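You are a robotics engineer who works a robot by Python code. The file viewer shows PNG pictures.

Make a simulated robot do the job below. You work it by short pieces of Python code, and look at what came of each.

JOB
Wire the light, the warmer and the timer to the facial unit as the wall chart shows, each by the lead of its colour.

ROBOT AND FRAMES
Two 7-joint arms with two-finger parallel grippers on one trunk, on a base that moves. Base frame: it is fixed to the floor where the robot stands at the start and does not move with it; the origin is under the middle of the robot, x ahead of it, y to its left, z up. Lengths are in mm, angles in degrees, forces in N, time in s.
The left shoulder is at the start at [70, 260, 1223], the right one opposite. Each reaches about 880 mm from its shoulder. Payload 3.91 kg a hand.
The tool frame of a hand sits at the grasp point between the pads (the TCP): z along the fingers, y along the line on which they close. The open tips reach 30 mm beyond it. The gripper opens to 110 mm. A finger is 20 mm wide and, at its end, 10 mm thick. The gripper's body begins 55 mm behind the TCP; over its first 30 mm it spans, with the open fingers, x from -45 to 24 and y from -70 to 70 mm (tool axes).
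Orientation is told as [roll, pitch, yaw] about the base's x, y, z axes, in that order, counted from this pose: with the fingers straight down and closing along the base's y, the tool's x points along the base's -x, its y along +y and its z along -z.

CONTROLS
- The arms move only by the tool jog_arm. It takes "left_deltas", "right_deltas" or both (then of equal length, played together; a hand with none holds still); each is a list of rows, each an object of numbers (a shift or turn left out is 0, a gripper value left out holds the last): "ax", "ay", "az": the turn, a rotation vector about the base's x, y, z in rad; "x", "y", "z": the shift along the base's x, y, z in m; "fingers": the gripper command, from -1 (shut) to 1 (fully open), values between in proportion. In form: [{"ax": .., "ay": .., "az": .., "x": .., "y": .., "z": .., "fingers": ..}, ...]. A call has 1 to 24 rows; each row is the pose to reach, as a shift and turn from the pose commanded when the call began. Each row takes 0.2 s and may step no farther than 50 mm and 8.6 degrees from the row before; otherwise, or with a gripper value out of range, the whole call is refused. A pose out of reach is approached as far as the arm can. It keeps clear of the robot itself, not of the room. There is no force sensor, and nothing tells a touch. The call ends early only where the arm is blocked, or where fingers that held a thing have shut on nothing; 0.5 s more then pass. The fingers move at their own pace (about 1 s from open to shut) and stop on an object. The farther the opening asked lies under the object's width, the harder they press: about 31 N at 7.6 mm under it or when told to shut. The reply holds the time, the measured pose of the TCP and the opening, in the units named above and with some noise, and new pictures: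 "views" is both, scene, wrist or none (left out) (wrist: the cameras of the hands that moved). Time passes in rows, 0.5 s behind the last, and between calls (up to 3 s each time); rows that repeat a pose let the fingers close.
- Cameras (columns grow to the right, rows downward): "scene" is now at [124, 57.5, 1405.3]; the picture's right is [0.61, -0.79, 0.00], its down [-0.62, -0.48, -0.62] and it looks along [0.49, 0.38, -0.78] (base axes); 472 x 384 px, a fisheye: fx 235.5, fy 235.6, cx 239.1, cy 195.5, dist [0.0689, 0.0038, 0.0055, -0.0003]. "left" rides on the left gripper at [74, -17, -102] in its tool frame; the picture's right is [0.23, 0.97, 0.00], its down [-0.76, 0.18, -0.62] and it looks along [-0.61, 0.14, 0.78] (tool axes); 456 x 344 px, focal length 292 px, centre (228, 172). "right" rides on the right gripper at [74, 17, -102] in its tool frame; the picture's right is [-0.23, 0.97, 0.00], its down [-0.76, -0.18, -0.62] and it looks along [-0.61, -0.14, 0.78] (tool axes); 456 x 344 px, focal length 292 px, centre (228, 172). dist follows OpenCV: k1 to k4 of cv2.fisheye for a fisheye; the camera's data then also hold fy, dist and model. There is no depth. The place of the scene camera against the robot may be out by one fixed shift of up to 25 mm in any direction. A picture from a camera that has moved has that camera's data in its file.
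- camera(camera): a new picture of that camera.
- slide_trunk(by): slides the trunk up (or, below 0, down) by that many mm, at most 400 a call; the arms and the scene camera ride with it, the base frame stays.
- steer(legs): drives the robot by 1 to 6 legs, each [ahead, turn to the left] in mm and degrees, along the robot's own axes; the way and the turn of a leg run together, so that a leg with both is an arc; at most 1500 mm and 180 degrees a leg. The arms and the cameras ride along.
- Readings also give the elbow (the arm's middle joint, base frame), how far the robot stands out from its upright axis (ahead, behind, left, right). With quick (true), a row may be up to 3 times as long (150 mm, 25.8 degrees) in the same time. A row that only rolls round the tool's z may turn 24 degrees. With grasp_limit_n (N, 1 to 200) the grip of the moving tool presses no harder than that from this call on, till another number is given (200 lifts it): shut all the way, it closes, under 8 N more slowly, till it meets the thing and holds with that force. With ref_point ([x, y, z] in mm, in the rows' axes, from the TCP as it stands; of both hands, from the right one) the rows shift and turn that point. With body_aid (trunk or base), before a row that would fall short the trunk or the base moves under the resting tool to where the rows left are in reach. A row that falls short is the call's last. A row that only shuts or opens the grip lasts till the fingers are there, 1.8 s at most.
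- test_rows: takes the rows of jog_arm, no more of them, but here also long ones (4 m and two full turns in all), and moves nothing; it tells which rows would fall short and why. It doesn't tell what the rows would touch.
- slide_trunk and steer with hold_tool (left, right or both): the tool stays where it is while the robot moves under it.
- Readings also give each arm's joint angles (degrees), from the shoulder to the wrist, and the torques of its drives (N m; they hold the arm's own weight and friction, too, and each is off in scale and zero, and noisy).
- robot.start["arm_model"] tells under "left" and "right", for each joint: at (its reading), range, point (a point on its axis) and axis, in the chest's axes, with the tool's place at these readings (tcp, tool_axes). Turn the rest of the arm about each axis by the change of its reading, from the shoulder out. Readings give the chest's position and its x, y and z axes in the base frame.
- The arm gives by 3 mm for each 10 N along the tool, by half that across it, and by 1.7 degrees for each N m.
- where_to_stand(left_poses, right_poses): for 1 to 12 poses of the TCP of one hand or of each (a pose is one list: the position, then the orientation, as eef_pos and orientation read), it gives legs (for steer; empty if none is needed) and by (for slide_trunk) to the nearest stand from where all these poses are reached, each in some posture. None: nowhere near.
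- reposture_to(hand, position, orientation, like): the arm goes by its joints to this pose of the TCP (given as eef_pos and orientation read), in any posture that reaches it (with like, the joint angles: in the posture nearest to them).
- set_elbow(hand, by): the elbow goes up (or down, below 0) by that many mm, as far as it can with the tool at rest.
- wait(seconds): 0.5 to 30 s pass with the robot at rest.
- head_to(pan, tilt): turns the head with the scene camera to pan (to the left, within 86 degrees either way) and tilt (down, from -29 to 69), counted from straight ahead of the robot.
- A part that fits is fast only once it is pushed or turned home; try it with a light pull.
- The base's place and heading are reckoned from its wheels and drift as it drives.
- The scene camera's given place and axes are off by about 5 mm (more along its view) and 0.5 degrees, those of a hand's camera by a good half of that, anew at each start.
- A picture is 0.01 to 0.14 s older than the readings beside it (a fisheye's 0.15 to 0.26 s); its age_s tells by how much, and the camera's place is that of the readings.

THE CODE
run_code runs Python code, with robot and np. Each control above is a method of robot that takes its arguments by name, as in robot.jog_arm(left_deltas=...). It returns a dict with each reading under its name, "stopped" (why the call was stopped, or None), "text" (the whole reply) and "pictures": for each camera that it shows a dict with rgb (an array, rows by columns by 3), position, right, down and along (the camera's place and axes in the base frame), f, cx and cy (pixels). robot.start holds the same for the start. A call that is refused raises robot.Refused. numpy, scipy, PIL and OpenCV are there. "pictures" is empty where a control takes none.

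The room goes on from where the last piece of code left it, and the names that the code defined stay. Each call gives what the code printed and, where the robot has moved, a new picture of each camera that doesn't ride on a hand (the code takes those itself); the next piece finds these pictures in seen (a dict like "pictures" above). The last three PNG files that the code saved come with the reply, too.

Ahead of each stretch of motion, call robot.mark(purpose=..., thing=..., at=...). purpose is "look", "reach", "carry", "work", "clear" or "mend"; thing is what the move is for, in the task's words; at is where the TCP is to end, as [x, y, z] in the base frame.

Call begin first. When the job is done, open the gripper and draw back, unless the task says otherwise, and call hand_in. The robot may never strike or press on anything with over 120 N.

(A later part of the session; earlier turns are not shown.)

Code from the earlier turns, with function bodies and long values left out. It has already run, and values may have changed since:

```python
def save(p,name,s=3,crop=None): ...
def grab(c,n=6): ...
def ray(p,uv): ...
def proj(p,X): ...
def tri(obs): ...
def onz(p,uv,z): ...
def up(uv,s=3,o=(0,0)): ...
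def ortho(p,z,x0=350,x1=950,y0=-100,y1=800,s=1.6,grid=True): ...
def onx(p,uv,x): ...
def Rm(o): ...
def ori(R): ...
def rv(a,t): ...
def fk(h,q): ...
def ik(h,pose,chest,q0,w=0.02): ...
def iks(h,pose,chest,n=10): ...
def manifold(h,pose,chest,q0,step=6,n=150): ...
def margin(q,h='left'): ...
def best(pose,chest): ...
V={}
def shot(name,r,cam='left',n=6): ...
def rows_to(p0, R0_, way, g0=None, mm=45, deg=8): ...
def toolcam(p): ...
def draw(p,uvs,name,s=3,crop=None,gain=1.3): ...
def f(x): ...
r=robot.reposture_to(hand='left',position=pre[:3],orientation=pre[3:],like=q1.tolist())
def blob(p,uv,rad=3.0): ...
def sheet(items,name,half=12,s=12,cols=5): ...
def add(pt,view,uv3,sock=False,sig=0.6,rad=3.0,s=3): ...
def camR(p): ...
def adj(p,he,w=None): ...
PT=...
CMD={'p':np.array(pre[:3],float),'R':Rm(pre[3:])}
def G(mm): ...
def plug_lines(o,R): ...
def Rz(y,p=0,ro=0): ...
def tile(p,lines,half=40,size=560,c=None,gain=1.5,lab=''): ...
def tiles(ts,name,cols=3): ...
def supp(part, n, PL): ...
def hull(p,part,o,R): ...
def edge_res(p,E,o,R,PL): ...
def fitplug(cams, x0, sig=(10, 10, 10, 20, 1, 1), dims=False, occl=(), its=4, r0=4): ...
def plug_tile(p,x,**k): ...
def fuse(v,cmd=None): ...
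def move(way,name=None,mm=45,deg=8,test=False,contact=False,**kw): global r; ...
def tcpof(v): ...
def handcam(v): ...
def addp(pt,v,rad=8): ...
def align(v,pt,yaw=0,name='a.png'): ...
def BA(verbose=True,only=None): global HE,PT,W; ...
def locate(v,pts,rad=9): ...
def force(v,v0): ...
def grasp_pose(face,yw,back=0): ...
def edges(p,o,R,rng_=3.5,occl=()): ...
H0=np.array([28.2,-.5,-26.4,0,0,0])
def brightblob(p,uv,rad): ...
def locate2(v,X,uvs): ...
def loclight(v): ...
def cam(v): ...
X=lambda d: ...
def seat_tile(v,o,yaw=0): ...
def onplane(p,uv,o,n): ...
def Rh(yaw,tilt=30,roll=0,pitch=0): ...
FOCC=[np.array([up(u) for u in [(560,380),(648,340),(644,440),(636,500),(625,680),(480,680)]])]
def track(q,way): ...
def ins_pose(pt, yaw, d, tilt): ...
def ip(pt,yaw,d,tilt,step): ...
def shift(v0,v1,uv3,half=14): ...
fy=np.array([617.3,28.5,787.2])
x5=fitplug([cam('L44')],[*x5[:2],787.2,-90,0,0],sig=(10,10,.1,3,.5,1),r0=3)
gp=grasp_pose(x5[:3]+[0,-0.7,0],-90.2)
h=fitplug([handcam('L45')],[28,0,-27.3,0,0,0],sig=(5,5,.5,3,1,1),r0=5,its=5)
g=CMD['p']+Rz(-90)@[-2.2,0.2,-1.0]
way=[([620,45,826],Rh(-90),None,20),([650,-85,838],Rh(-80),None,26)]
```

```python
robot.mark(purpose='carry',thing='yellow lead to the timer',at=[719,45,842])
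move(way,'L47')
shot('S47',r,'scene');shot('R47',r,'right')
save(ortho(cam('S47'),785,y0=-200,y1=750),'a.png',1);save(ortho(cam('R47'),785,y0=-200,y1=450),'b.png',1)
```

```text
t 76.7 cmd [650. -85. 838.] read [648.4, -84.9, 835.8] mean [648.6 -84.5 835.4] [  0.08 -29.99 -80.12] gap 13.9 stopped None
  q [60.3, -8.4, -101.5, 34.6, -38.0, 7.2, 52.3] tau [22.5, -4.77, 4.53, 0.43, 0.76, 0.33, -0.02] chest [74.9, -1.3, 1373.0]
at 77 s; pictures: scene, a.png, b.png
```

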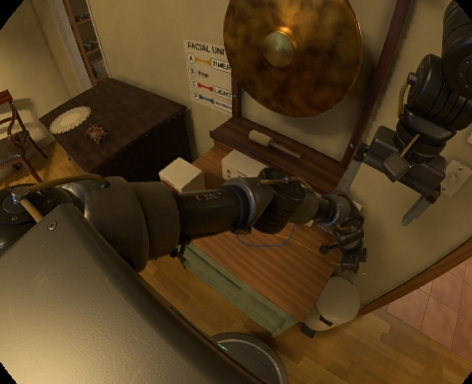

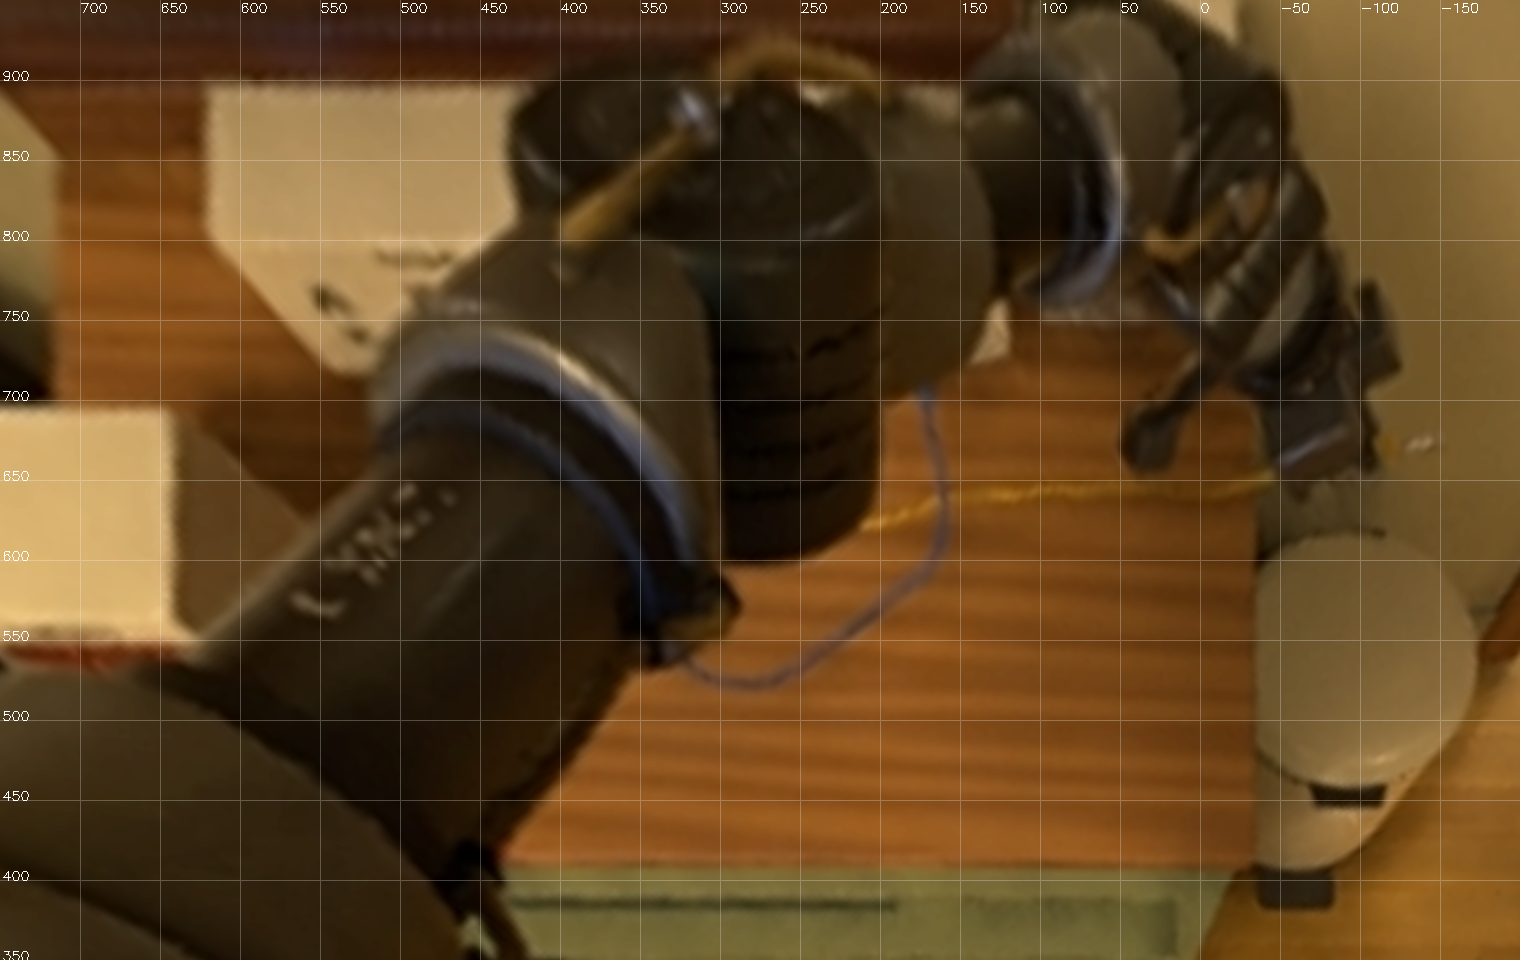

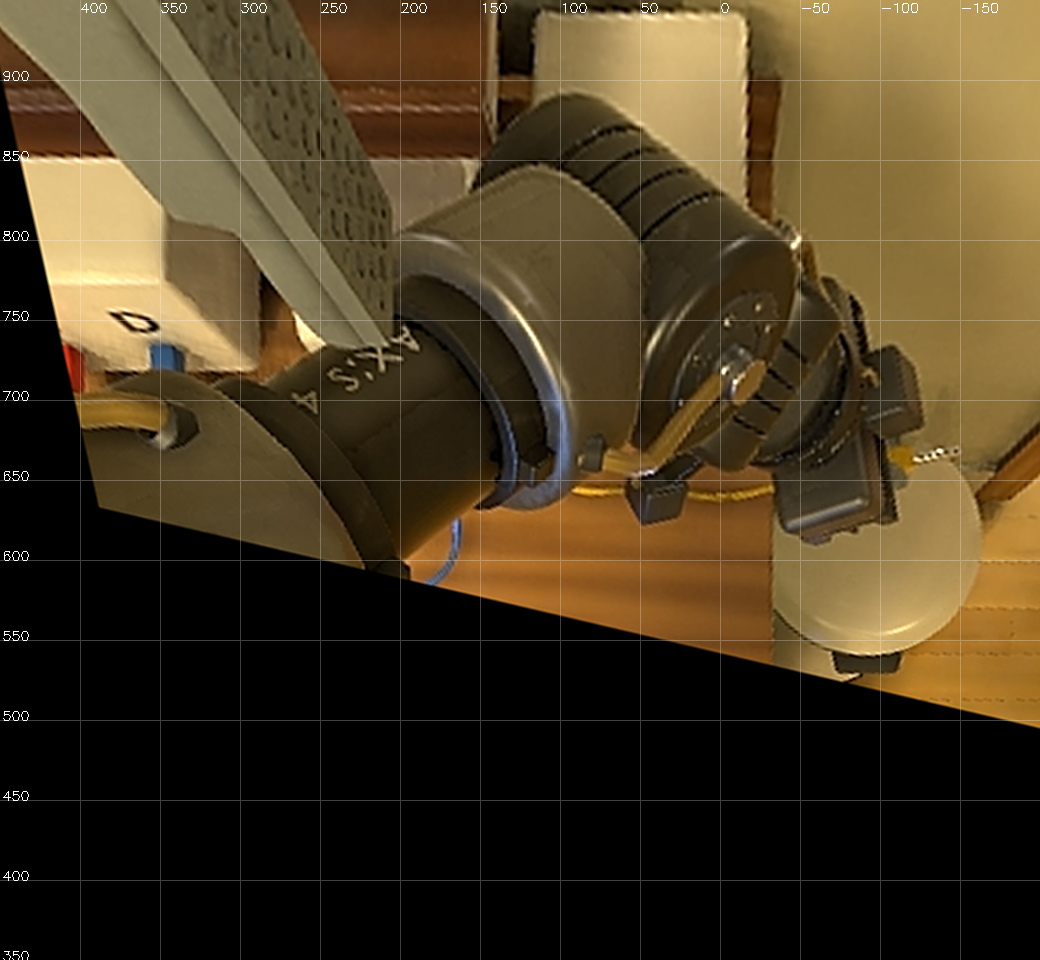

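```python
move([([650,-98,842],Rh(-58)),([648,-80,846],Rh(-22))],'L48',mm=30)
shot('S48',r,'scene')
save(ortho(cam('S48'),785,y0=-200,y1=750),'a.png',1);save(V['L48'],'b.png',2)
```

```text
t 78.6 cmd [648. -80. 846.] read [646.2, -80.3, 845.3] mean [646.8 -80.1 845.6] [  0.38 -30.03 -22.32] gap 14.0 stopped None
  q [51.1, -4.4, -85.6, 55.6, -33.6, -45.1, 95.4] tau [19.53, -6.41, 5.47, 2.57, 1.03, -0.04, -0.05] chest [75.5, -0.6, 1373.5]
at 79 s; pictures: scene, a.png, b.png
```

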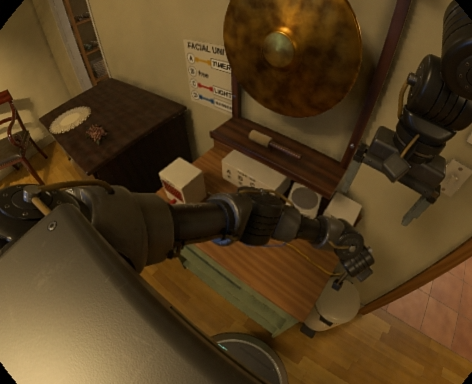

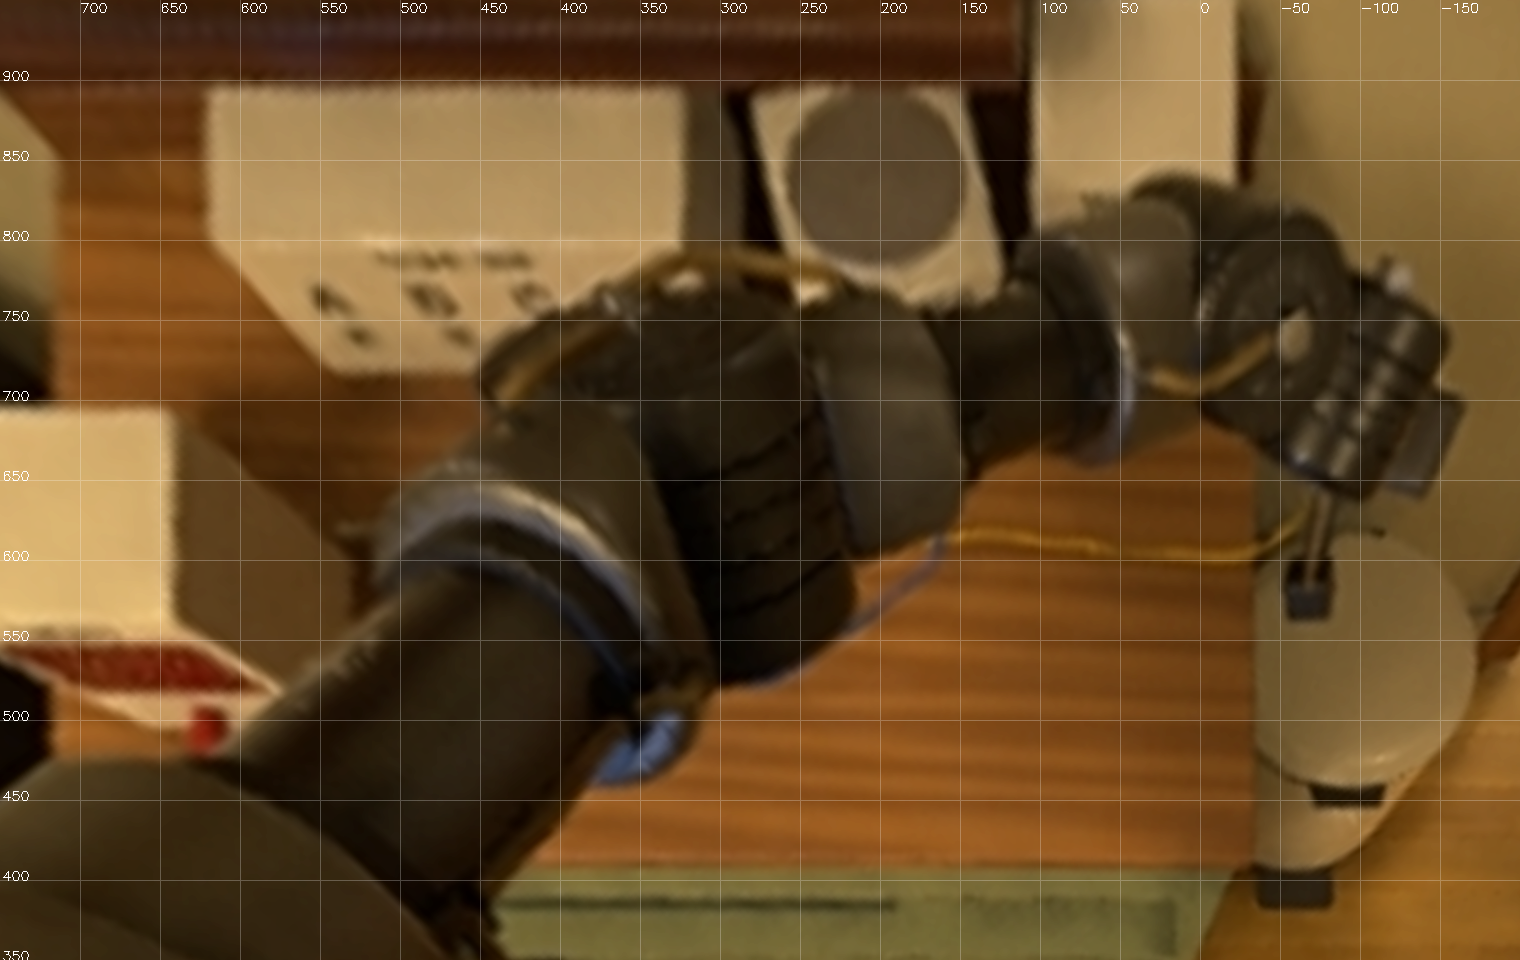

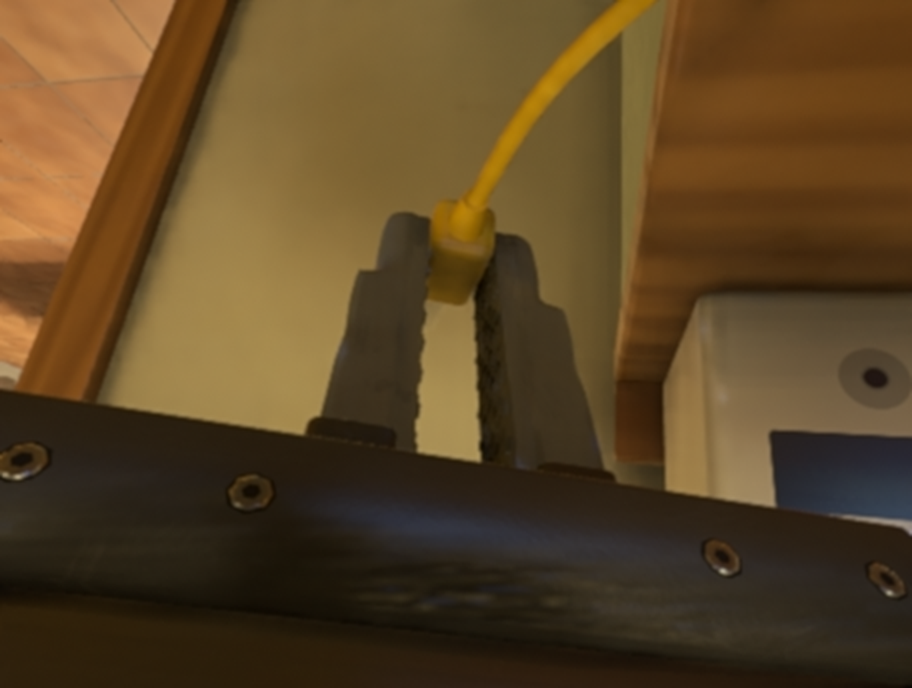

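```python
for v,u1,u2 in [('L44',(1360,277),(1115,436)),('L8',(555,396),(270,341)),('L30',(480,491),(160,399)),('L48',(1360,441),(1070,440))]:
    a=onz(cam(v),up(u2),782);b=onz(cam(v),up(u1),782);print(v,a,b,'yaw',np.degrees(np.arctan2(a[0]-b[0],b[1]-a[1])).round(1))
HAND=np.array([27.8,-0.35,-26.3,0,0,0]);off=np.array([0,0,0.3])
move([([668,-25,848],Rh(-4),None,25),(ins_pose('timer',0,-17,30)[0]+[0,-8,2],Rh(0),None,22),ip('timer',0,-13,30,12)],'L49')
align('L49','timer');save(V['L49'],'b.png',3)
shot('S49',r,'scene');save(ortho(cam('S49'),785,y0=-100,y1=750),'c.png',1)
```

```text
L44 [749.3  -0.8 782. ] [750.7  74.5 782. ] yaw -1.1
L8 [750.1  -2.6 782. ] [749.5  85.7 782. ] yaw 0.4
L30 [749.1  -3.  782. ] [748.6  91.4 782. ] yaw 0.3
L48 [750.1  -4.6 782. ] [749.4  60.4 782. ] yaw 0.6
t 80.6 cmd [676.7  45.1 842. ] read [676.2, 46.4, 841.7] mean [675.6  46.3 841.6] [ -0.11 -29.9   -0.14] gap 14.0 stopped None
  q [47.8, 7.4, -76.7, 63.8, -35.4, -55.4, 106.3] tau [20.67, -3.34, 5.4, 3.14, 0.85, -0.23, -0.11] chest [75.7, -0.6, 1373.7]
tcp [675.9  45.9 841.8] tip-socket [-13.85   0.53  -0.08] face-socket [-43.85   0.63  -0.03]
at 81 s; pictures: scene, a.png, b.png, c.png
```

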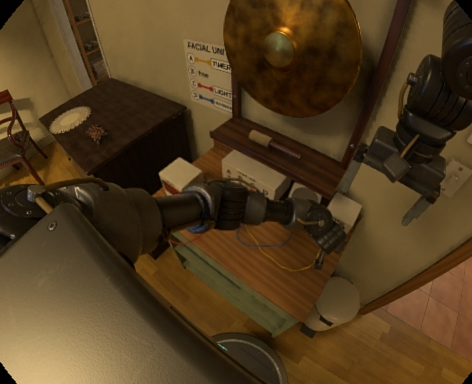

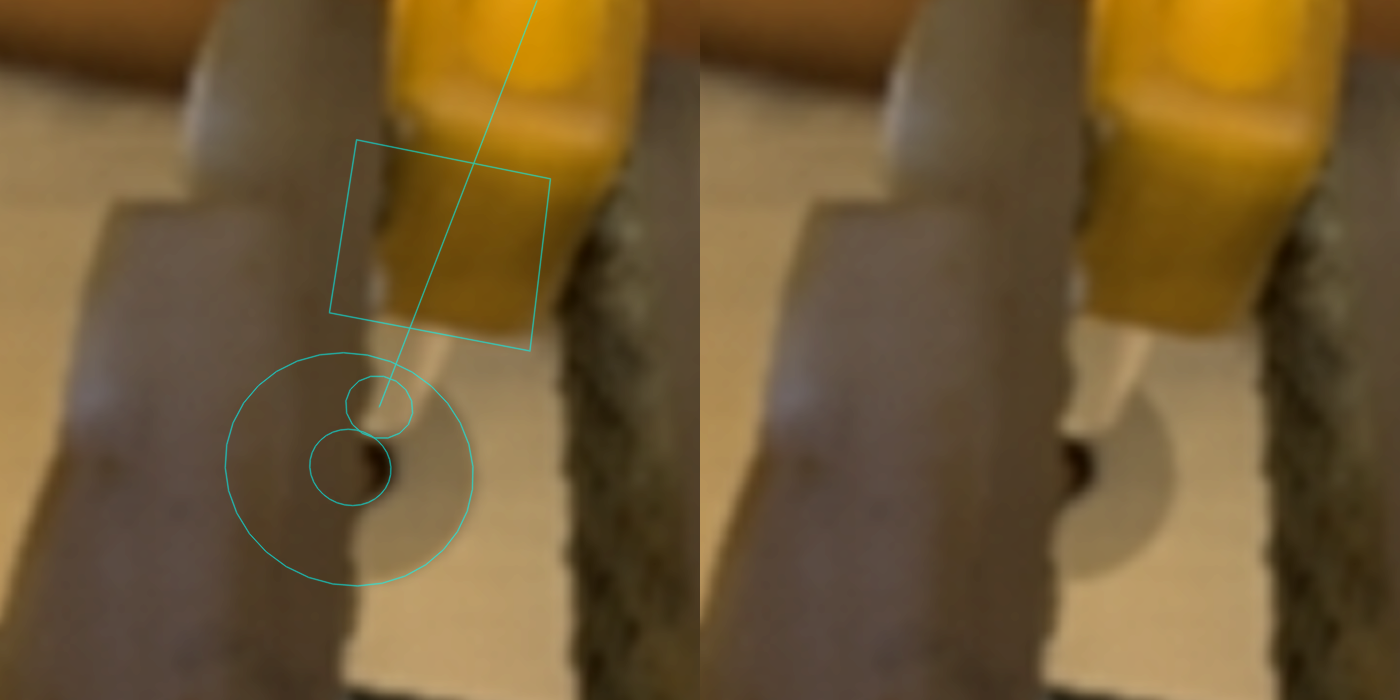

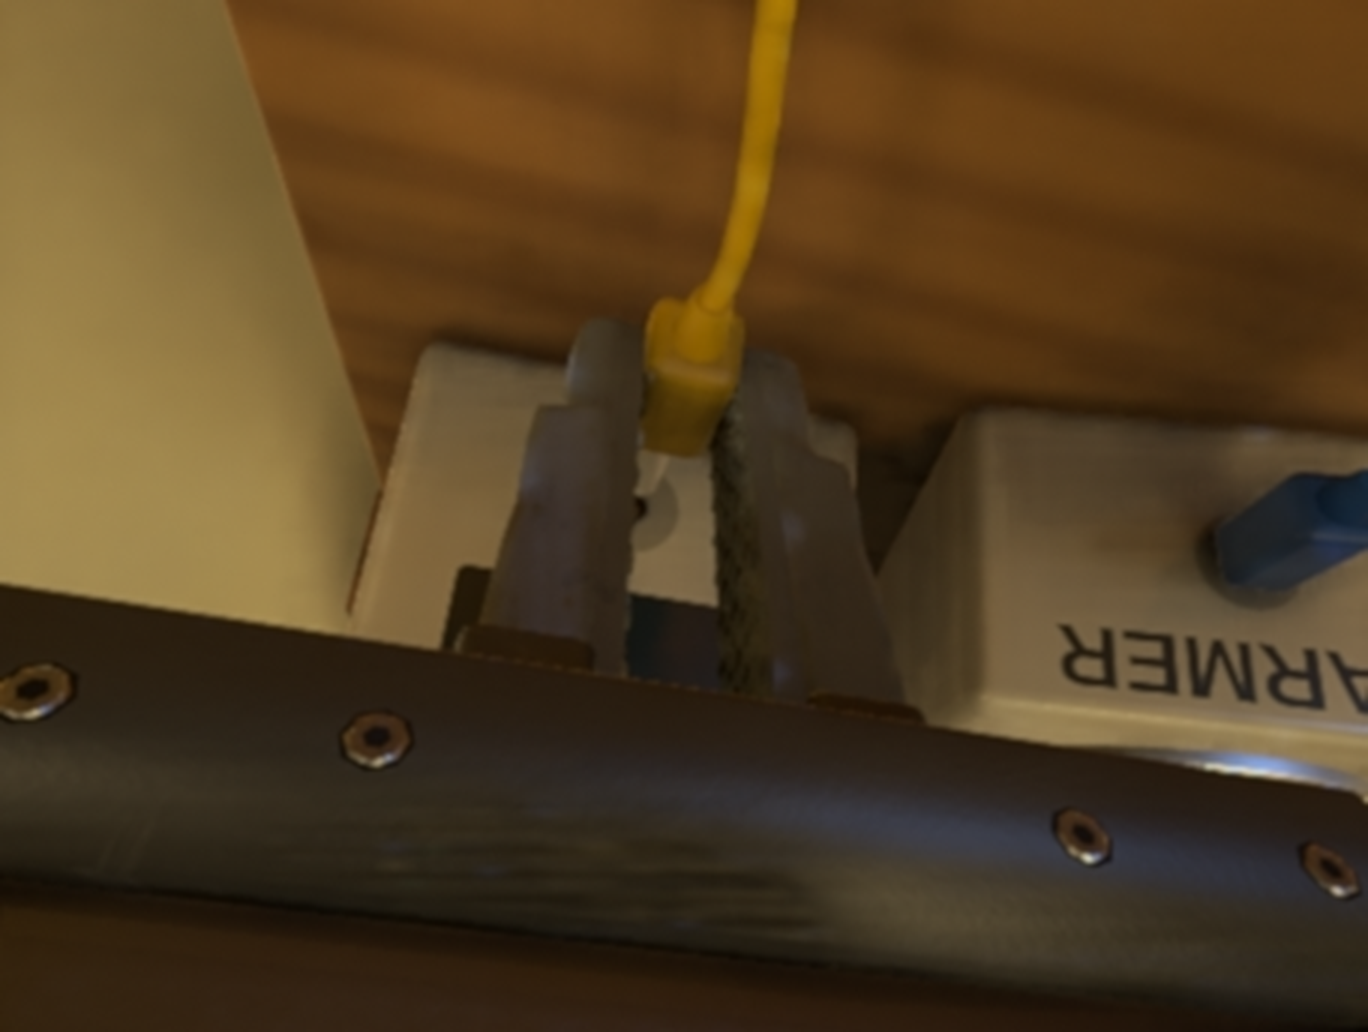

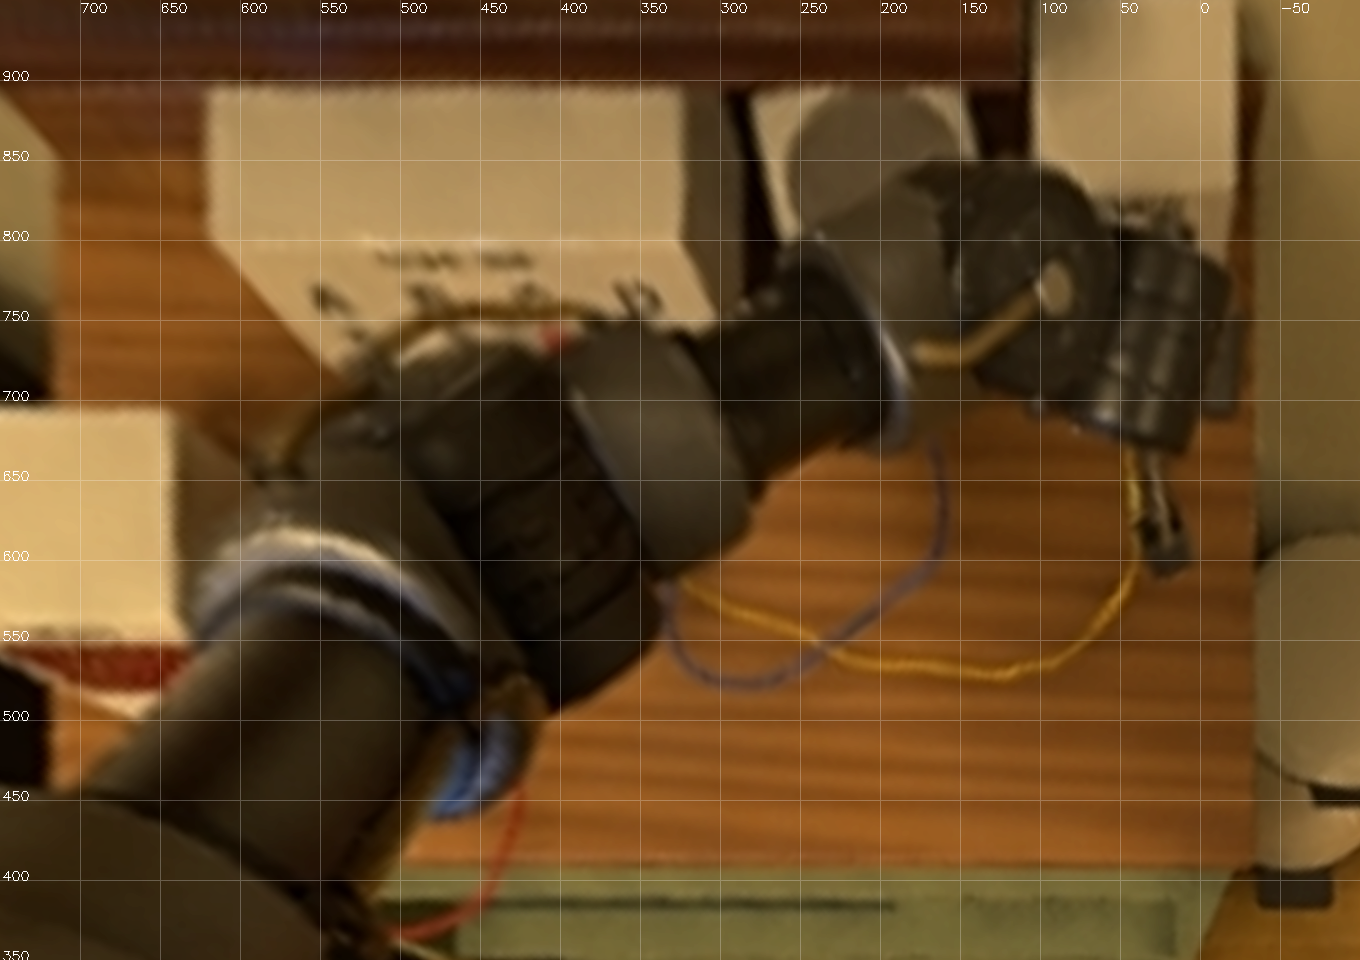

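```python
off=np.array([0,-0.4,0.2])
robot.mark(purpose='work',thing="yellow plug into the timer's socket",at=[719,45,842])
move([ip('timer',0,-4,30,5),ip('timer',0,7.5,30,4)],'L50',contact=True)
align('L50','timer',name='a.png');F=force('L50','L49');print(F);save(V['L50'],'b.png',3)
```

```text
t 82.1 cmd [697.2  44.7 841.9] read [696.0, 44.8, 841.7] mean [696.3  45.6 842.7] [ -0.04 -29.96  -0.14] gap 13.9 stopped None
  q [49.3, 5.4, -76.5, 57.8, -34.0, -52.2, 103.7] tau [20.21, -4.55, 5.14, 2.89, 0.79, 0.09, -0.14] chest [75.4, -0.3, 1373.7]
tcp [696.3  45.6 842.7] tip-socket [6.63 0.26 0.95] face-socket [-23.37   0.34   0.97]
[ 1.  -1.4 -2.5]
at 82 s; pictures: scene, a.png, b.png
```

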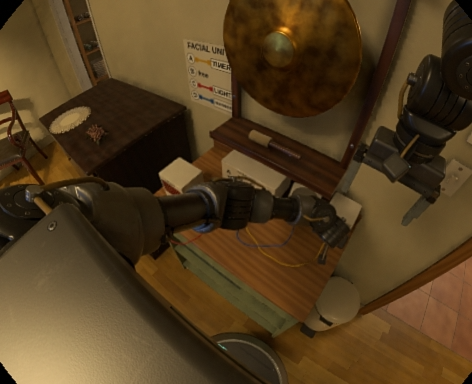

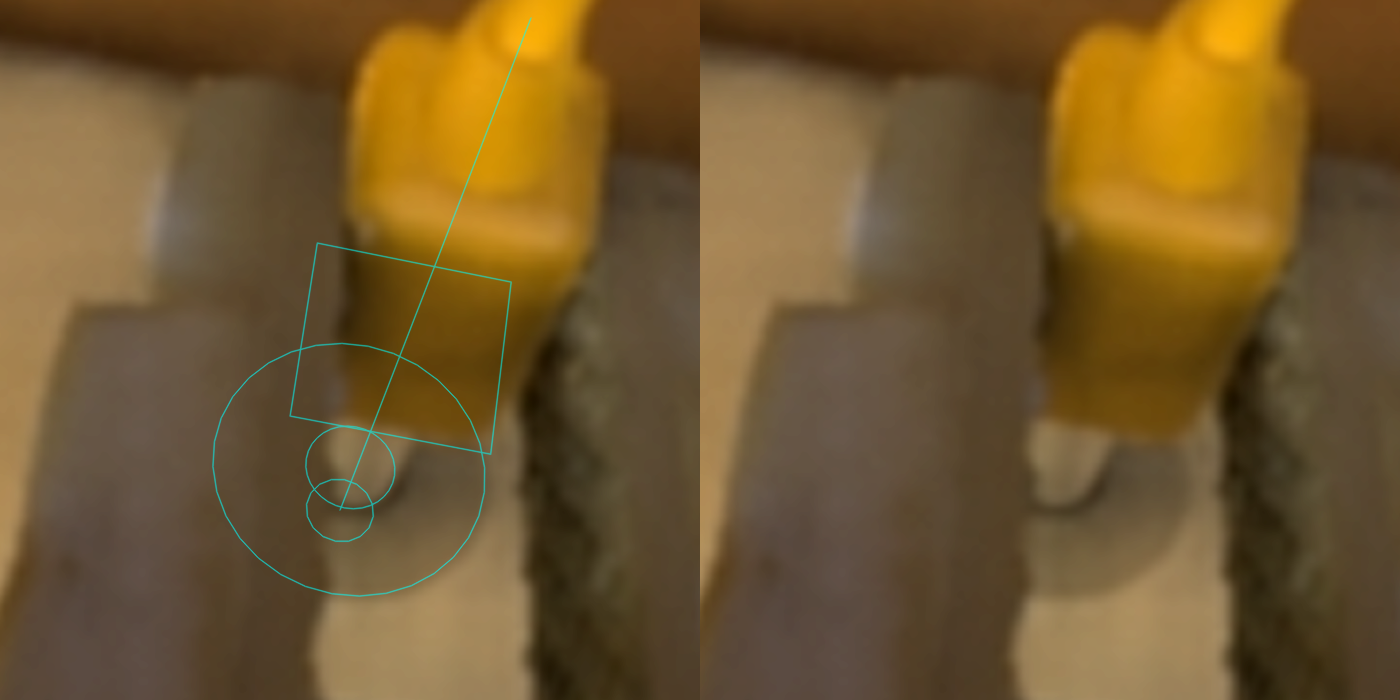

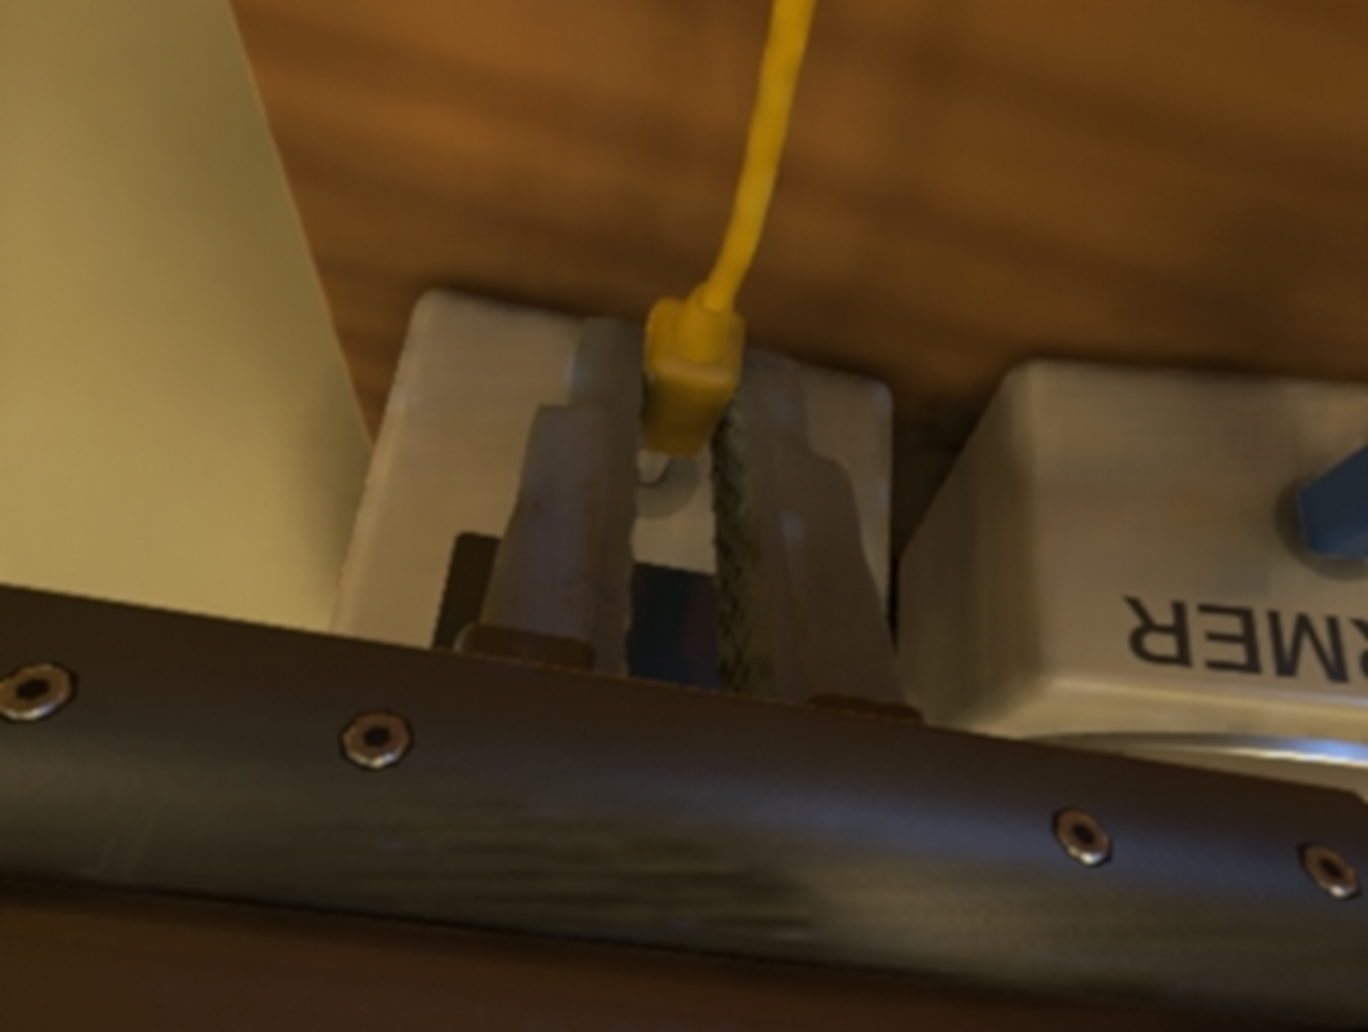

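```python
move([ip('timer',0,36,30,5)],'L51',contact=True)
align('L51','timer',name='a.png');print(force('L51','L50'));xh=tcpof('L51')[0][0]
if abs(xh-719.5)<2:
    move([([xh-4.3,CMD['p'][1]+0.3,CMD['p'][2]+0.3],Rh(0),None,6)],'L52',contact=True)
    align('L52','timer',name='b.png');print(force('L52','L50'),shift('L51','L52',(455,500),10));save(V['L52'],'c.png',3)
```

```text
t 83.7 cmd [725.7  44.7 841.9] read [719.2, 45.7, 842.2] mean [719.2  45.7 842.1] [  0.06 -29.47  -0.35] gap 13.9 stopped None
  q [51.9, 2.1, -77.2, 48.7, -33.7, -46.7, 101.8] tau [27.51, -2.52, 6.48, 1.92, 3.37, -0.01, -0.11] chest [73.1, 0.7, 1373.0]
t: 83.7
left_eef_pos: [719.2, 45.7, 842.2]
left_orientation: [0.1, -29.5, -0.3]
left_finger_gap: 13.9
left_joint angles: [51.9, 2.1, -77.2, 48.7, -33.7, -46.7, 101.8]
left_joint torques: [27.51, -2.52, 6.48, 1.92, 3.37, -0.01, -0.11]
left_elbow: [451.3, 243.7, 1145.4]
right_eef_pos: [531.3, 8.7, 1263.2]
right_orientation: [0.1, -0.1, 0.0]
right_finger_gap: 110.0
right_joint angles: [119.3, -0.3, -98.9, 97.0, -77.2, 28.0, -171.8]
right_joint torques: [21.72, 3.17, 4.64, -3.6, 0.04, 0.04, 0.1]
right_elbow: [479.1, -227.5, 1554.6]
left joints allow a turn about the tool's z of: [340.0, -160.0]
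trunk travel left (down, up): [-883.0, 57.0]
robot x, y, heading: [72.8, -0.0, -0.1]
stands out: [668.0, 284.0, 324.0, 323.0]
chest position: [73.1, 0.7, 1373.0]
chest axes: [[1.0, 0.0, 0.0018], [0.0, 1.0, -0.0003], [-0.0018, 0.0003, 1.0]]
head pan, tilt: [37.8, 51.5]
tcp [719.2  45.7 842.1] tip-socket [29.28  0.28 -0.2 ] face-socket [-0.72  0.44  0.08]
[14.9 -1.7 -3.1]
t 84.5 cmd [714.9  45.  842.2] read [718.8, 45.9, 841.7] mean [719.1  45.9 842.2] [ -0.25 -30.08  -0.08] gap 13.9 stopped None
  q [51.4, 3.1, -77.4, 51.1, -32.9, -47.8, 102.2] tau [18.04, -5.75, 4.02, 3.27, -0.13, 0.13, -0.14] chest [77.8, -0.6, 1372.3]
tcp [719.1  45.9 842.2] tip-socket [29.4   0.43  0.54] face-socket [-0.6   0.53  0.5 ]
[-5.4  0.6  1. ] [-0.25  0.  ]
at 84 s; pictures: scene, a.png, b.png, c.png
```

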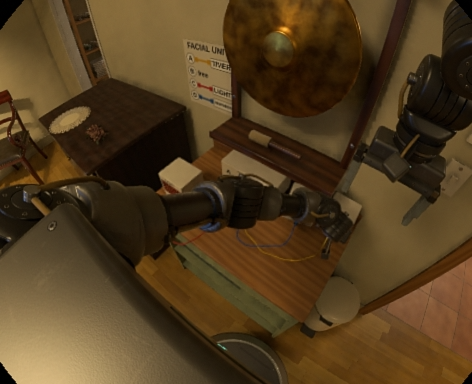

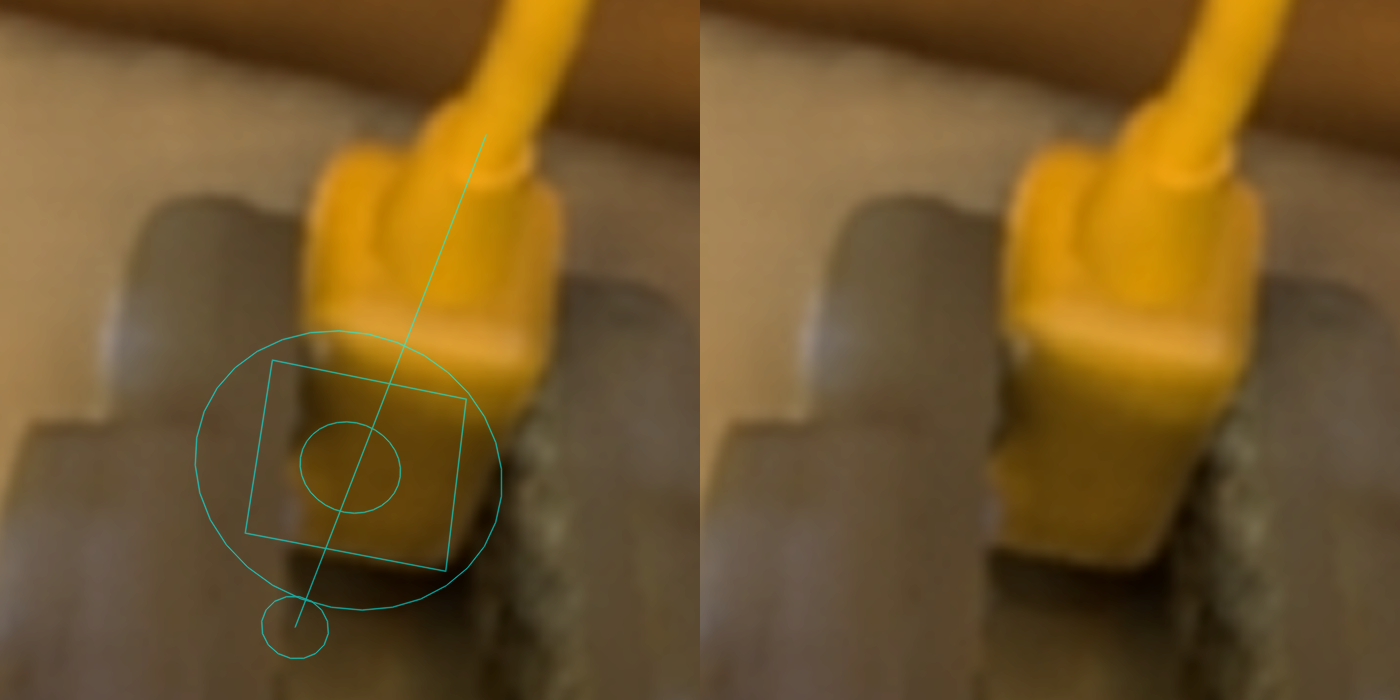

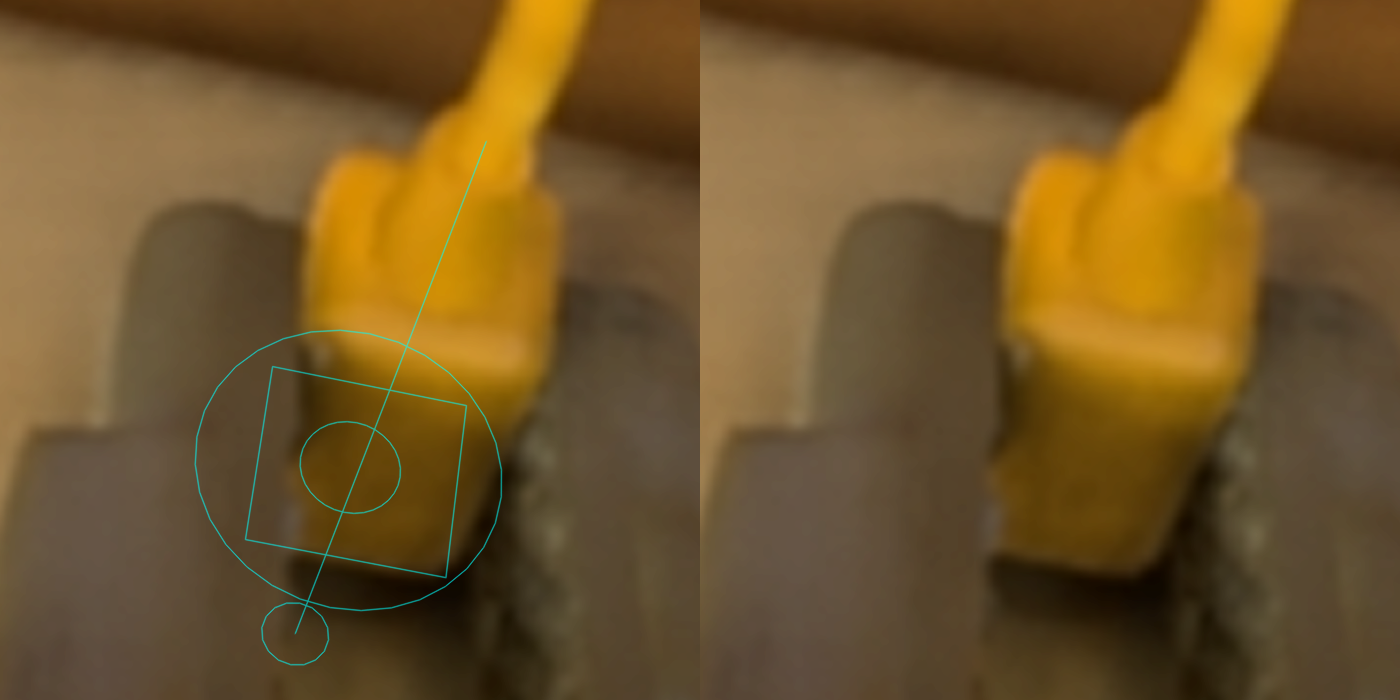

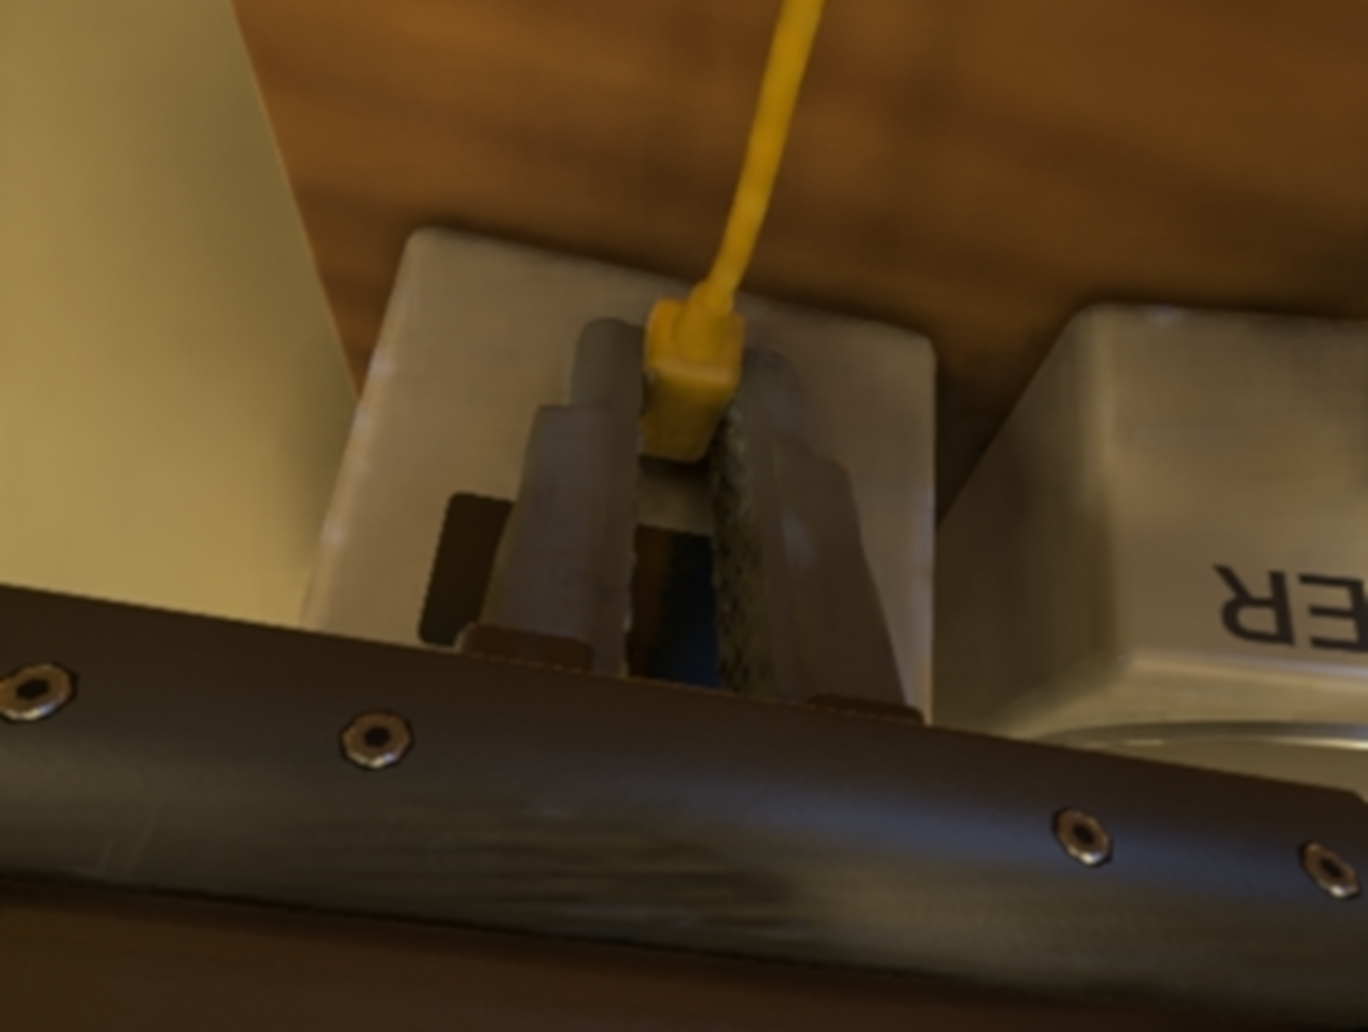

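```python
g=np.array([718.5,45.2,842.2])
robot.mark(purpose='clear',thing="yellow plug in the timer's socket",at=[698,45,874])
move([(g,Rh(0),G(32)),(g,Rh(0),G(34)),(g+[-20,0,32],Rh(0),None,20)],'L53');save(V['L53'],'a.png',3)
xt=fitplug([cam('L53')],[*PT['timer'],0,0,0],sig=(5,1,.1,1,.3,1),r0=3)
zl=onx(cam('L0'),up((1000,352)),486)[2];print('light top',zl,'back',onz(cam('L1'),up((940,413)),zl-1),onz(cam('L2'),up((930,290)),zl-1),onz(cam('L0'),up((900,537)),zl-1),'foot',onz(cam('L1'),up((835,262)),783),onz(cam('L2'),up((806,182)),783))
print('unit top',onx(cam('L16'),up((740,672)),718),onx(cam('L9'),up((1000,646)),718))
for yw in (70,85):
    way=[([640,150,900],Rh(20,24)),([600,330,900],Rh(55,16)),([612,465,860],Rh(yw,14)),([617,486,814],Rh(yw,14)),([625,465,845],Rh(45,14)),([657,470,842],Rh(0,14)),([657,507,842],Rh(0,14)),([702,507,842],Rh(0,14))]
    move(way,test=True,mm=70,deg=13)
```

```text
t 85.9 cmd [698.5  45.2 874.2] read [698.1, 46.2, 873.3] mean [698.   46.7 873.4] [ -0.19 -30.07  -0.07] gap 33.4 stopped None
  q [50.2, 6.9, -72.6, 63.6, -40.6, -56.2, 107.0] tau [21.79, -3.41, 5.72, 2.69, 0.76, -0.11, -0.14] chest [77.8, -1.1, 1372.7]
plug [747.86  44.81 815.43  -0.36   0.04  -0.39] n [151] rms 0.65 sd [0.31 0.13 0.1  0.38 0.3  0.69] 
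light top 925.8 back [596.4 568.7 924.8] [596.  598.5 924.8] [596.5 578.2 924.8] foot [589.5 534.7 783. ] [591.3 534.8 783. ]
unit top [718.  411.8 886.8] [718.  346.3 884.3]
17 every row is in reach
19 every row is in reach
at 86 s; pictures: scene, a.png
```

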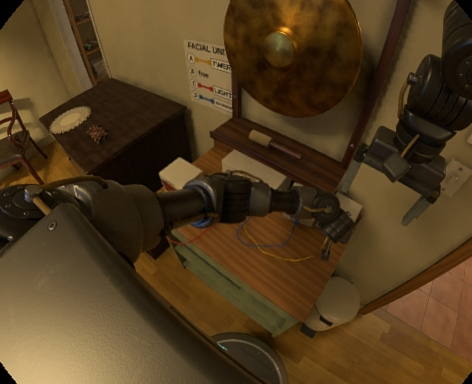

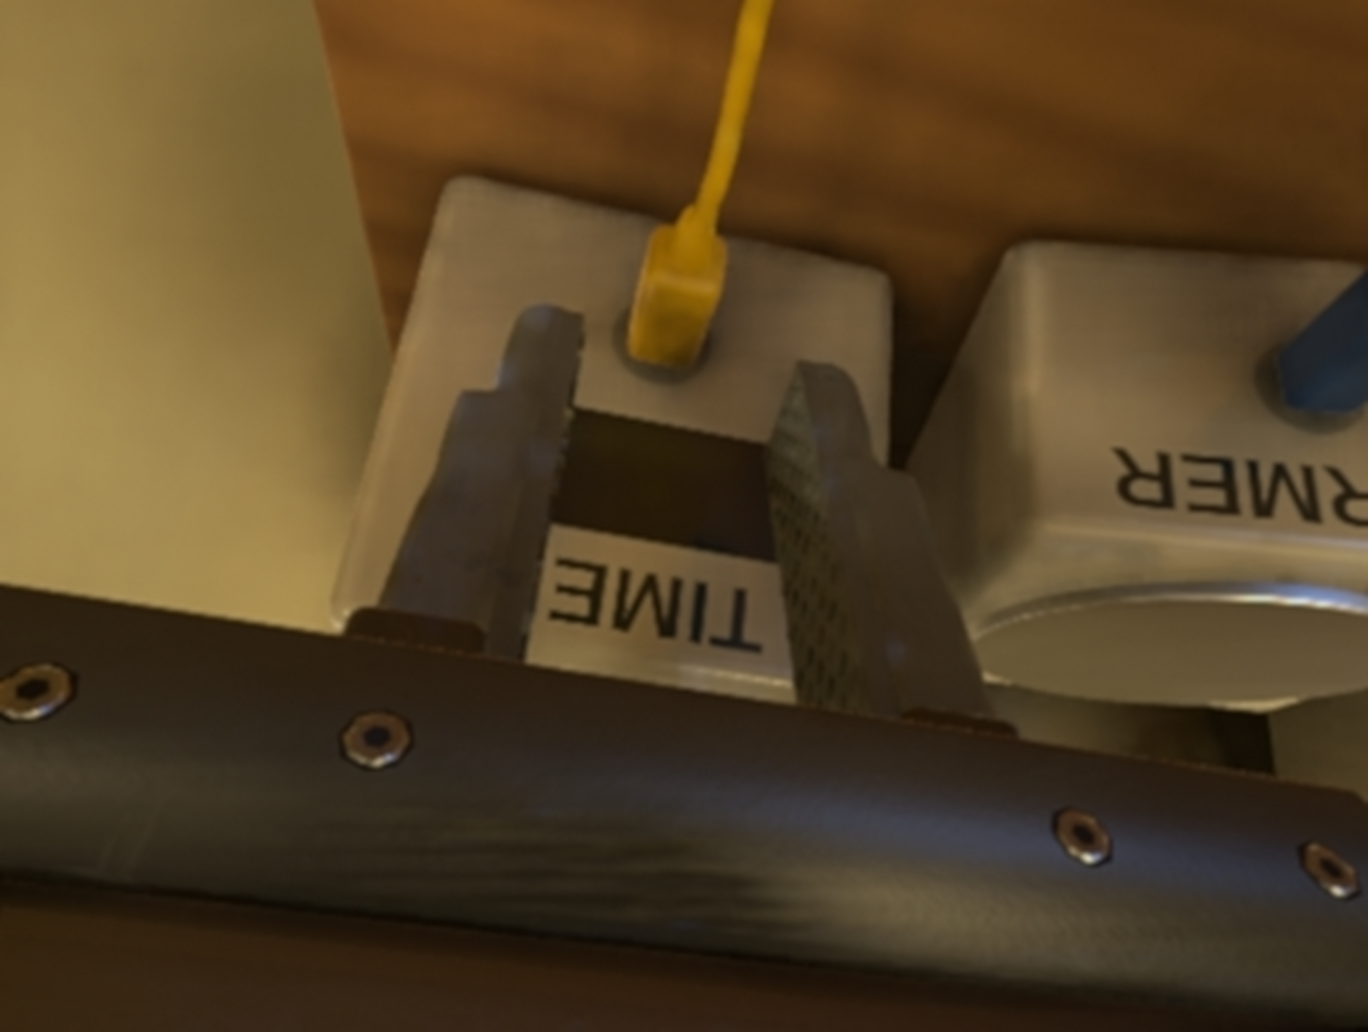

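```python
robot.mark(purpose='reach',thing='yellow lead, other plug',at=[617,486,814])
move([([640,150,900],Rh(20,24)),([603,330,900],Rh(55,16)),([606,425,880],Rh(74,13))],'L54',mm=38)
save(V['L54'],'a.png',3);shot('S54',r,'scene');save(ortho(cam('S54'),785,y0=-100,y1=750),'c.png',1);print(r['left_elbow'])
```

```text
t 89.1 cmd [606. 425. 880.] read [604.3, 425.1, 880.0] mean [604.  425.6 880. ] [ -0.04 -12.9   73.91] gap 33.4 stopped None
  q [21.8, 11.8, 17.8, 77.9, -54.8, -97.8, 107.5] tau [15.35, 5.87, 0.61, 5.4, 0.13, 0.01, -0.01] chest [77.6, -1.4, 1372.3]
[313.8, 348.9, 1039.7]
at 89 s; pictures: scene, a.png, c.png
```

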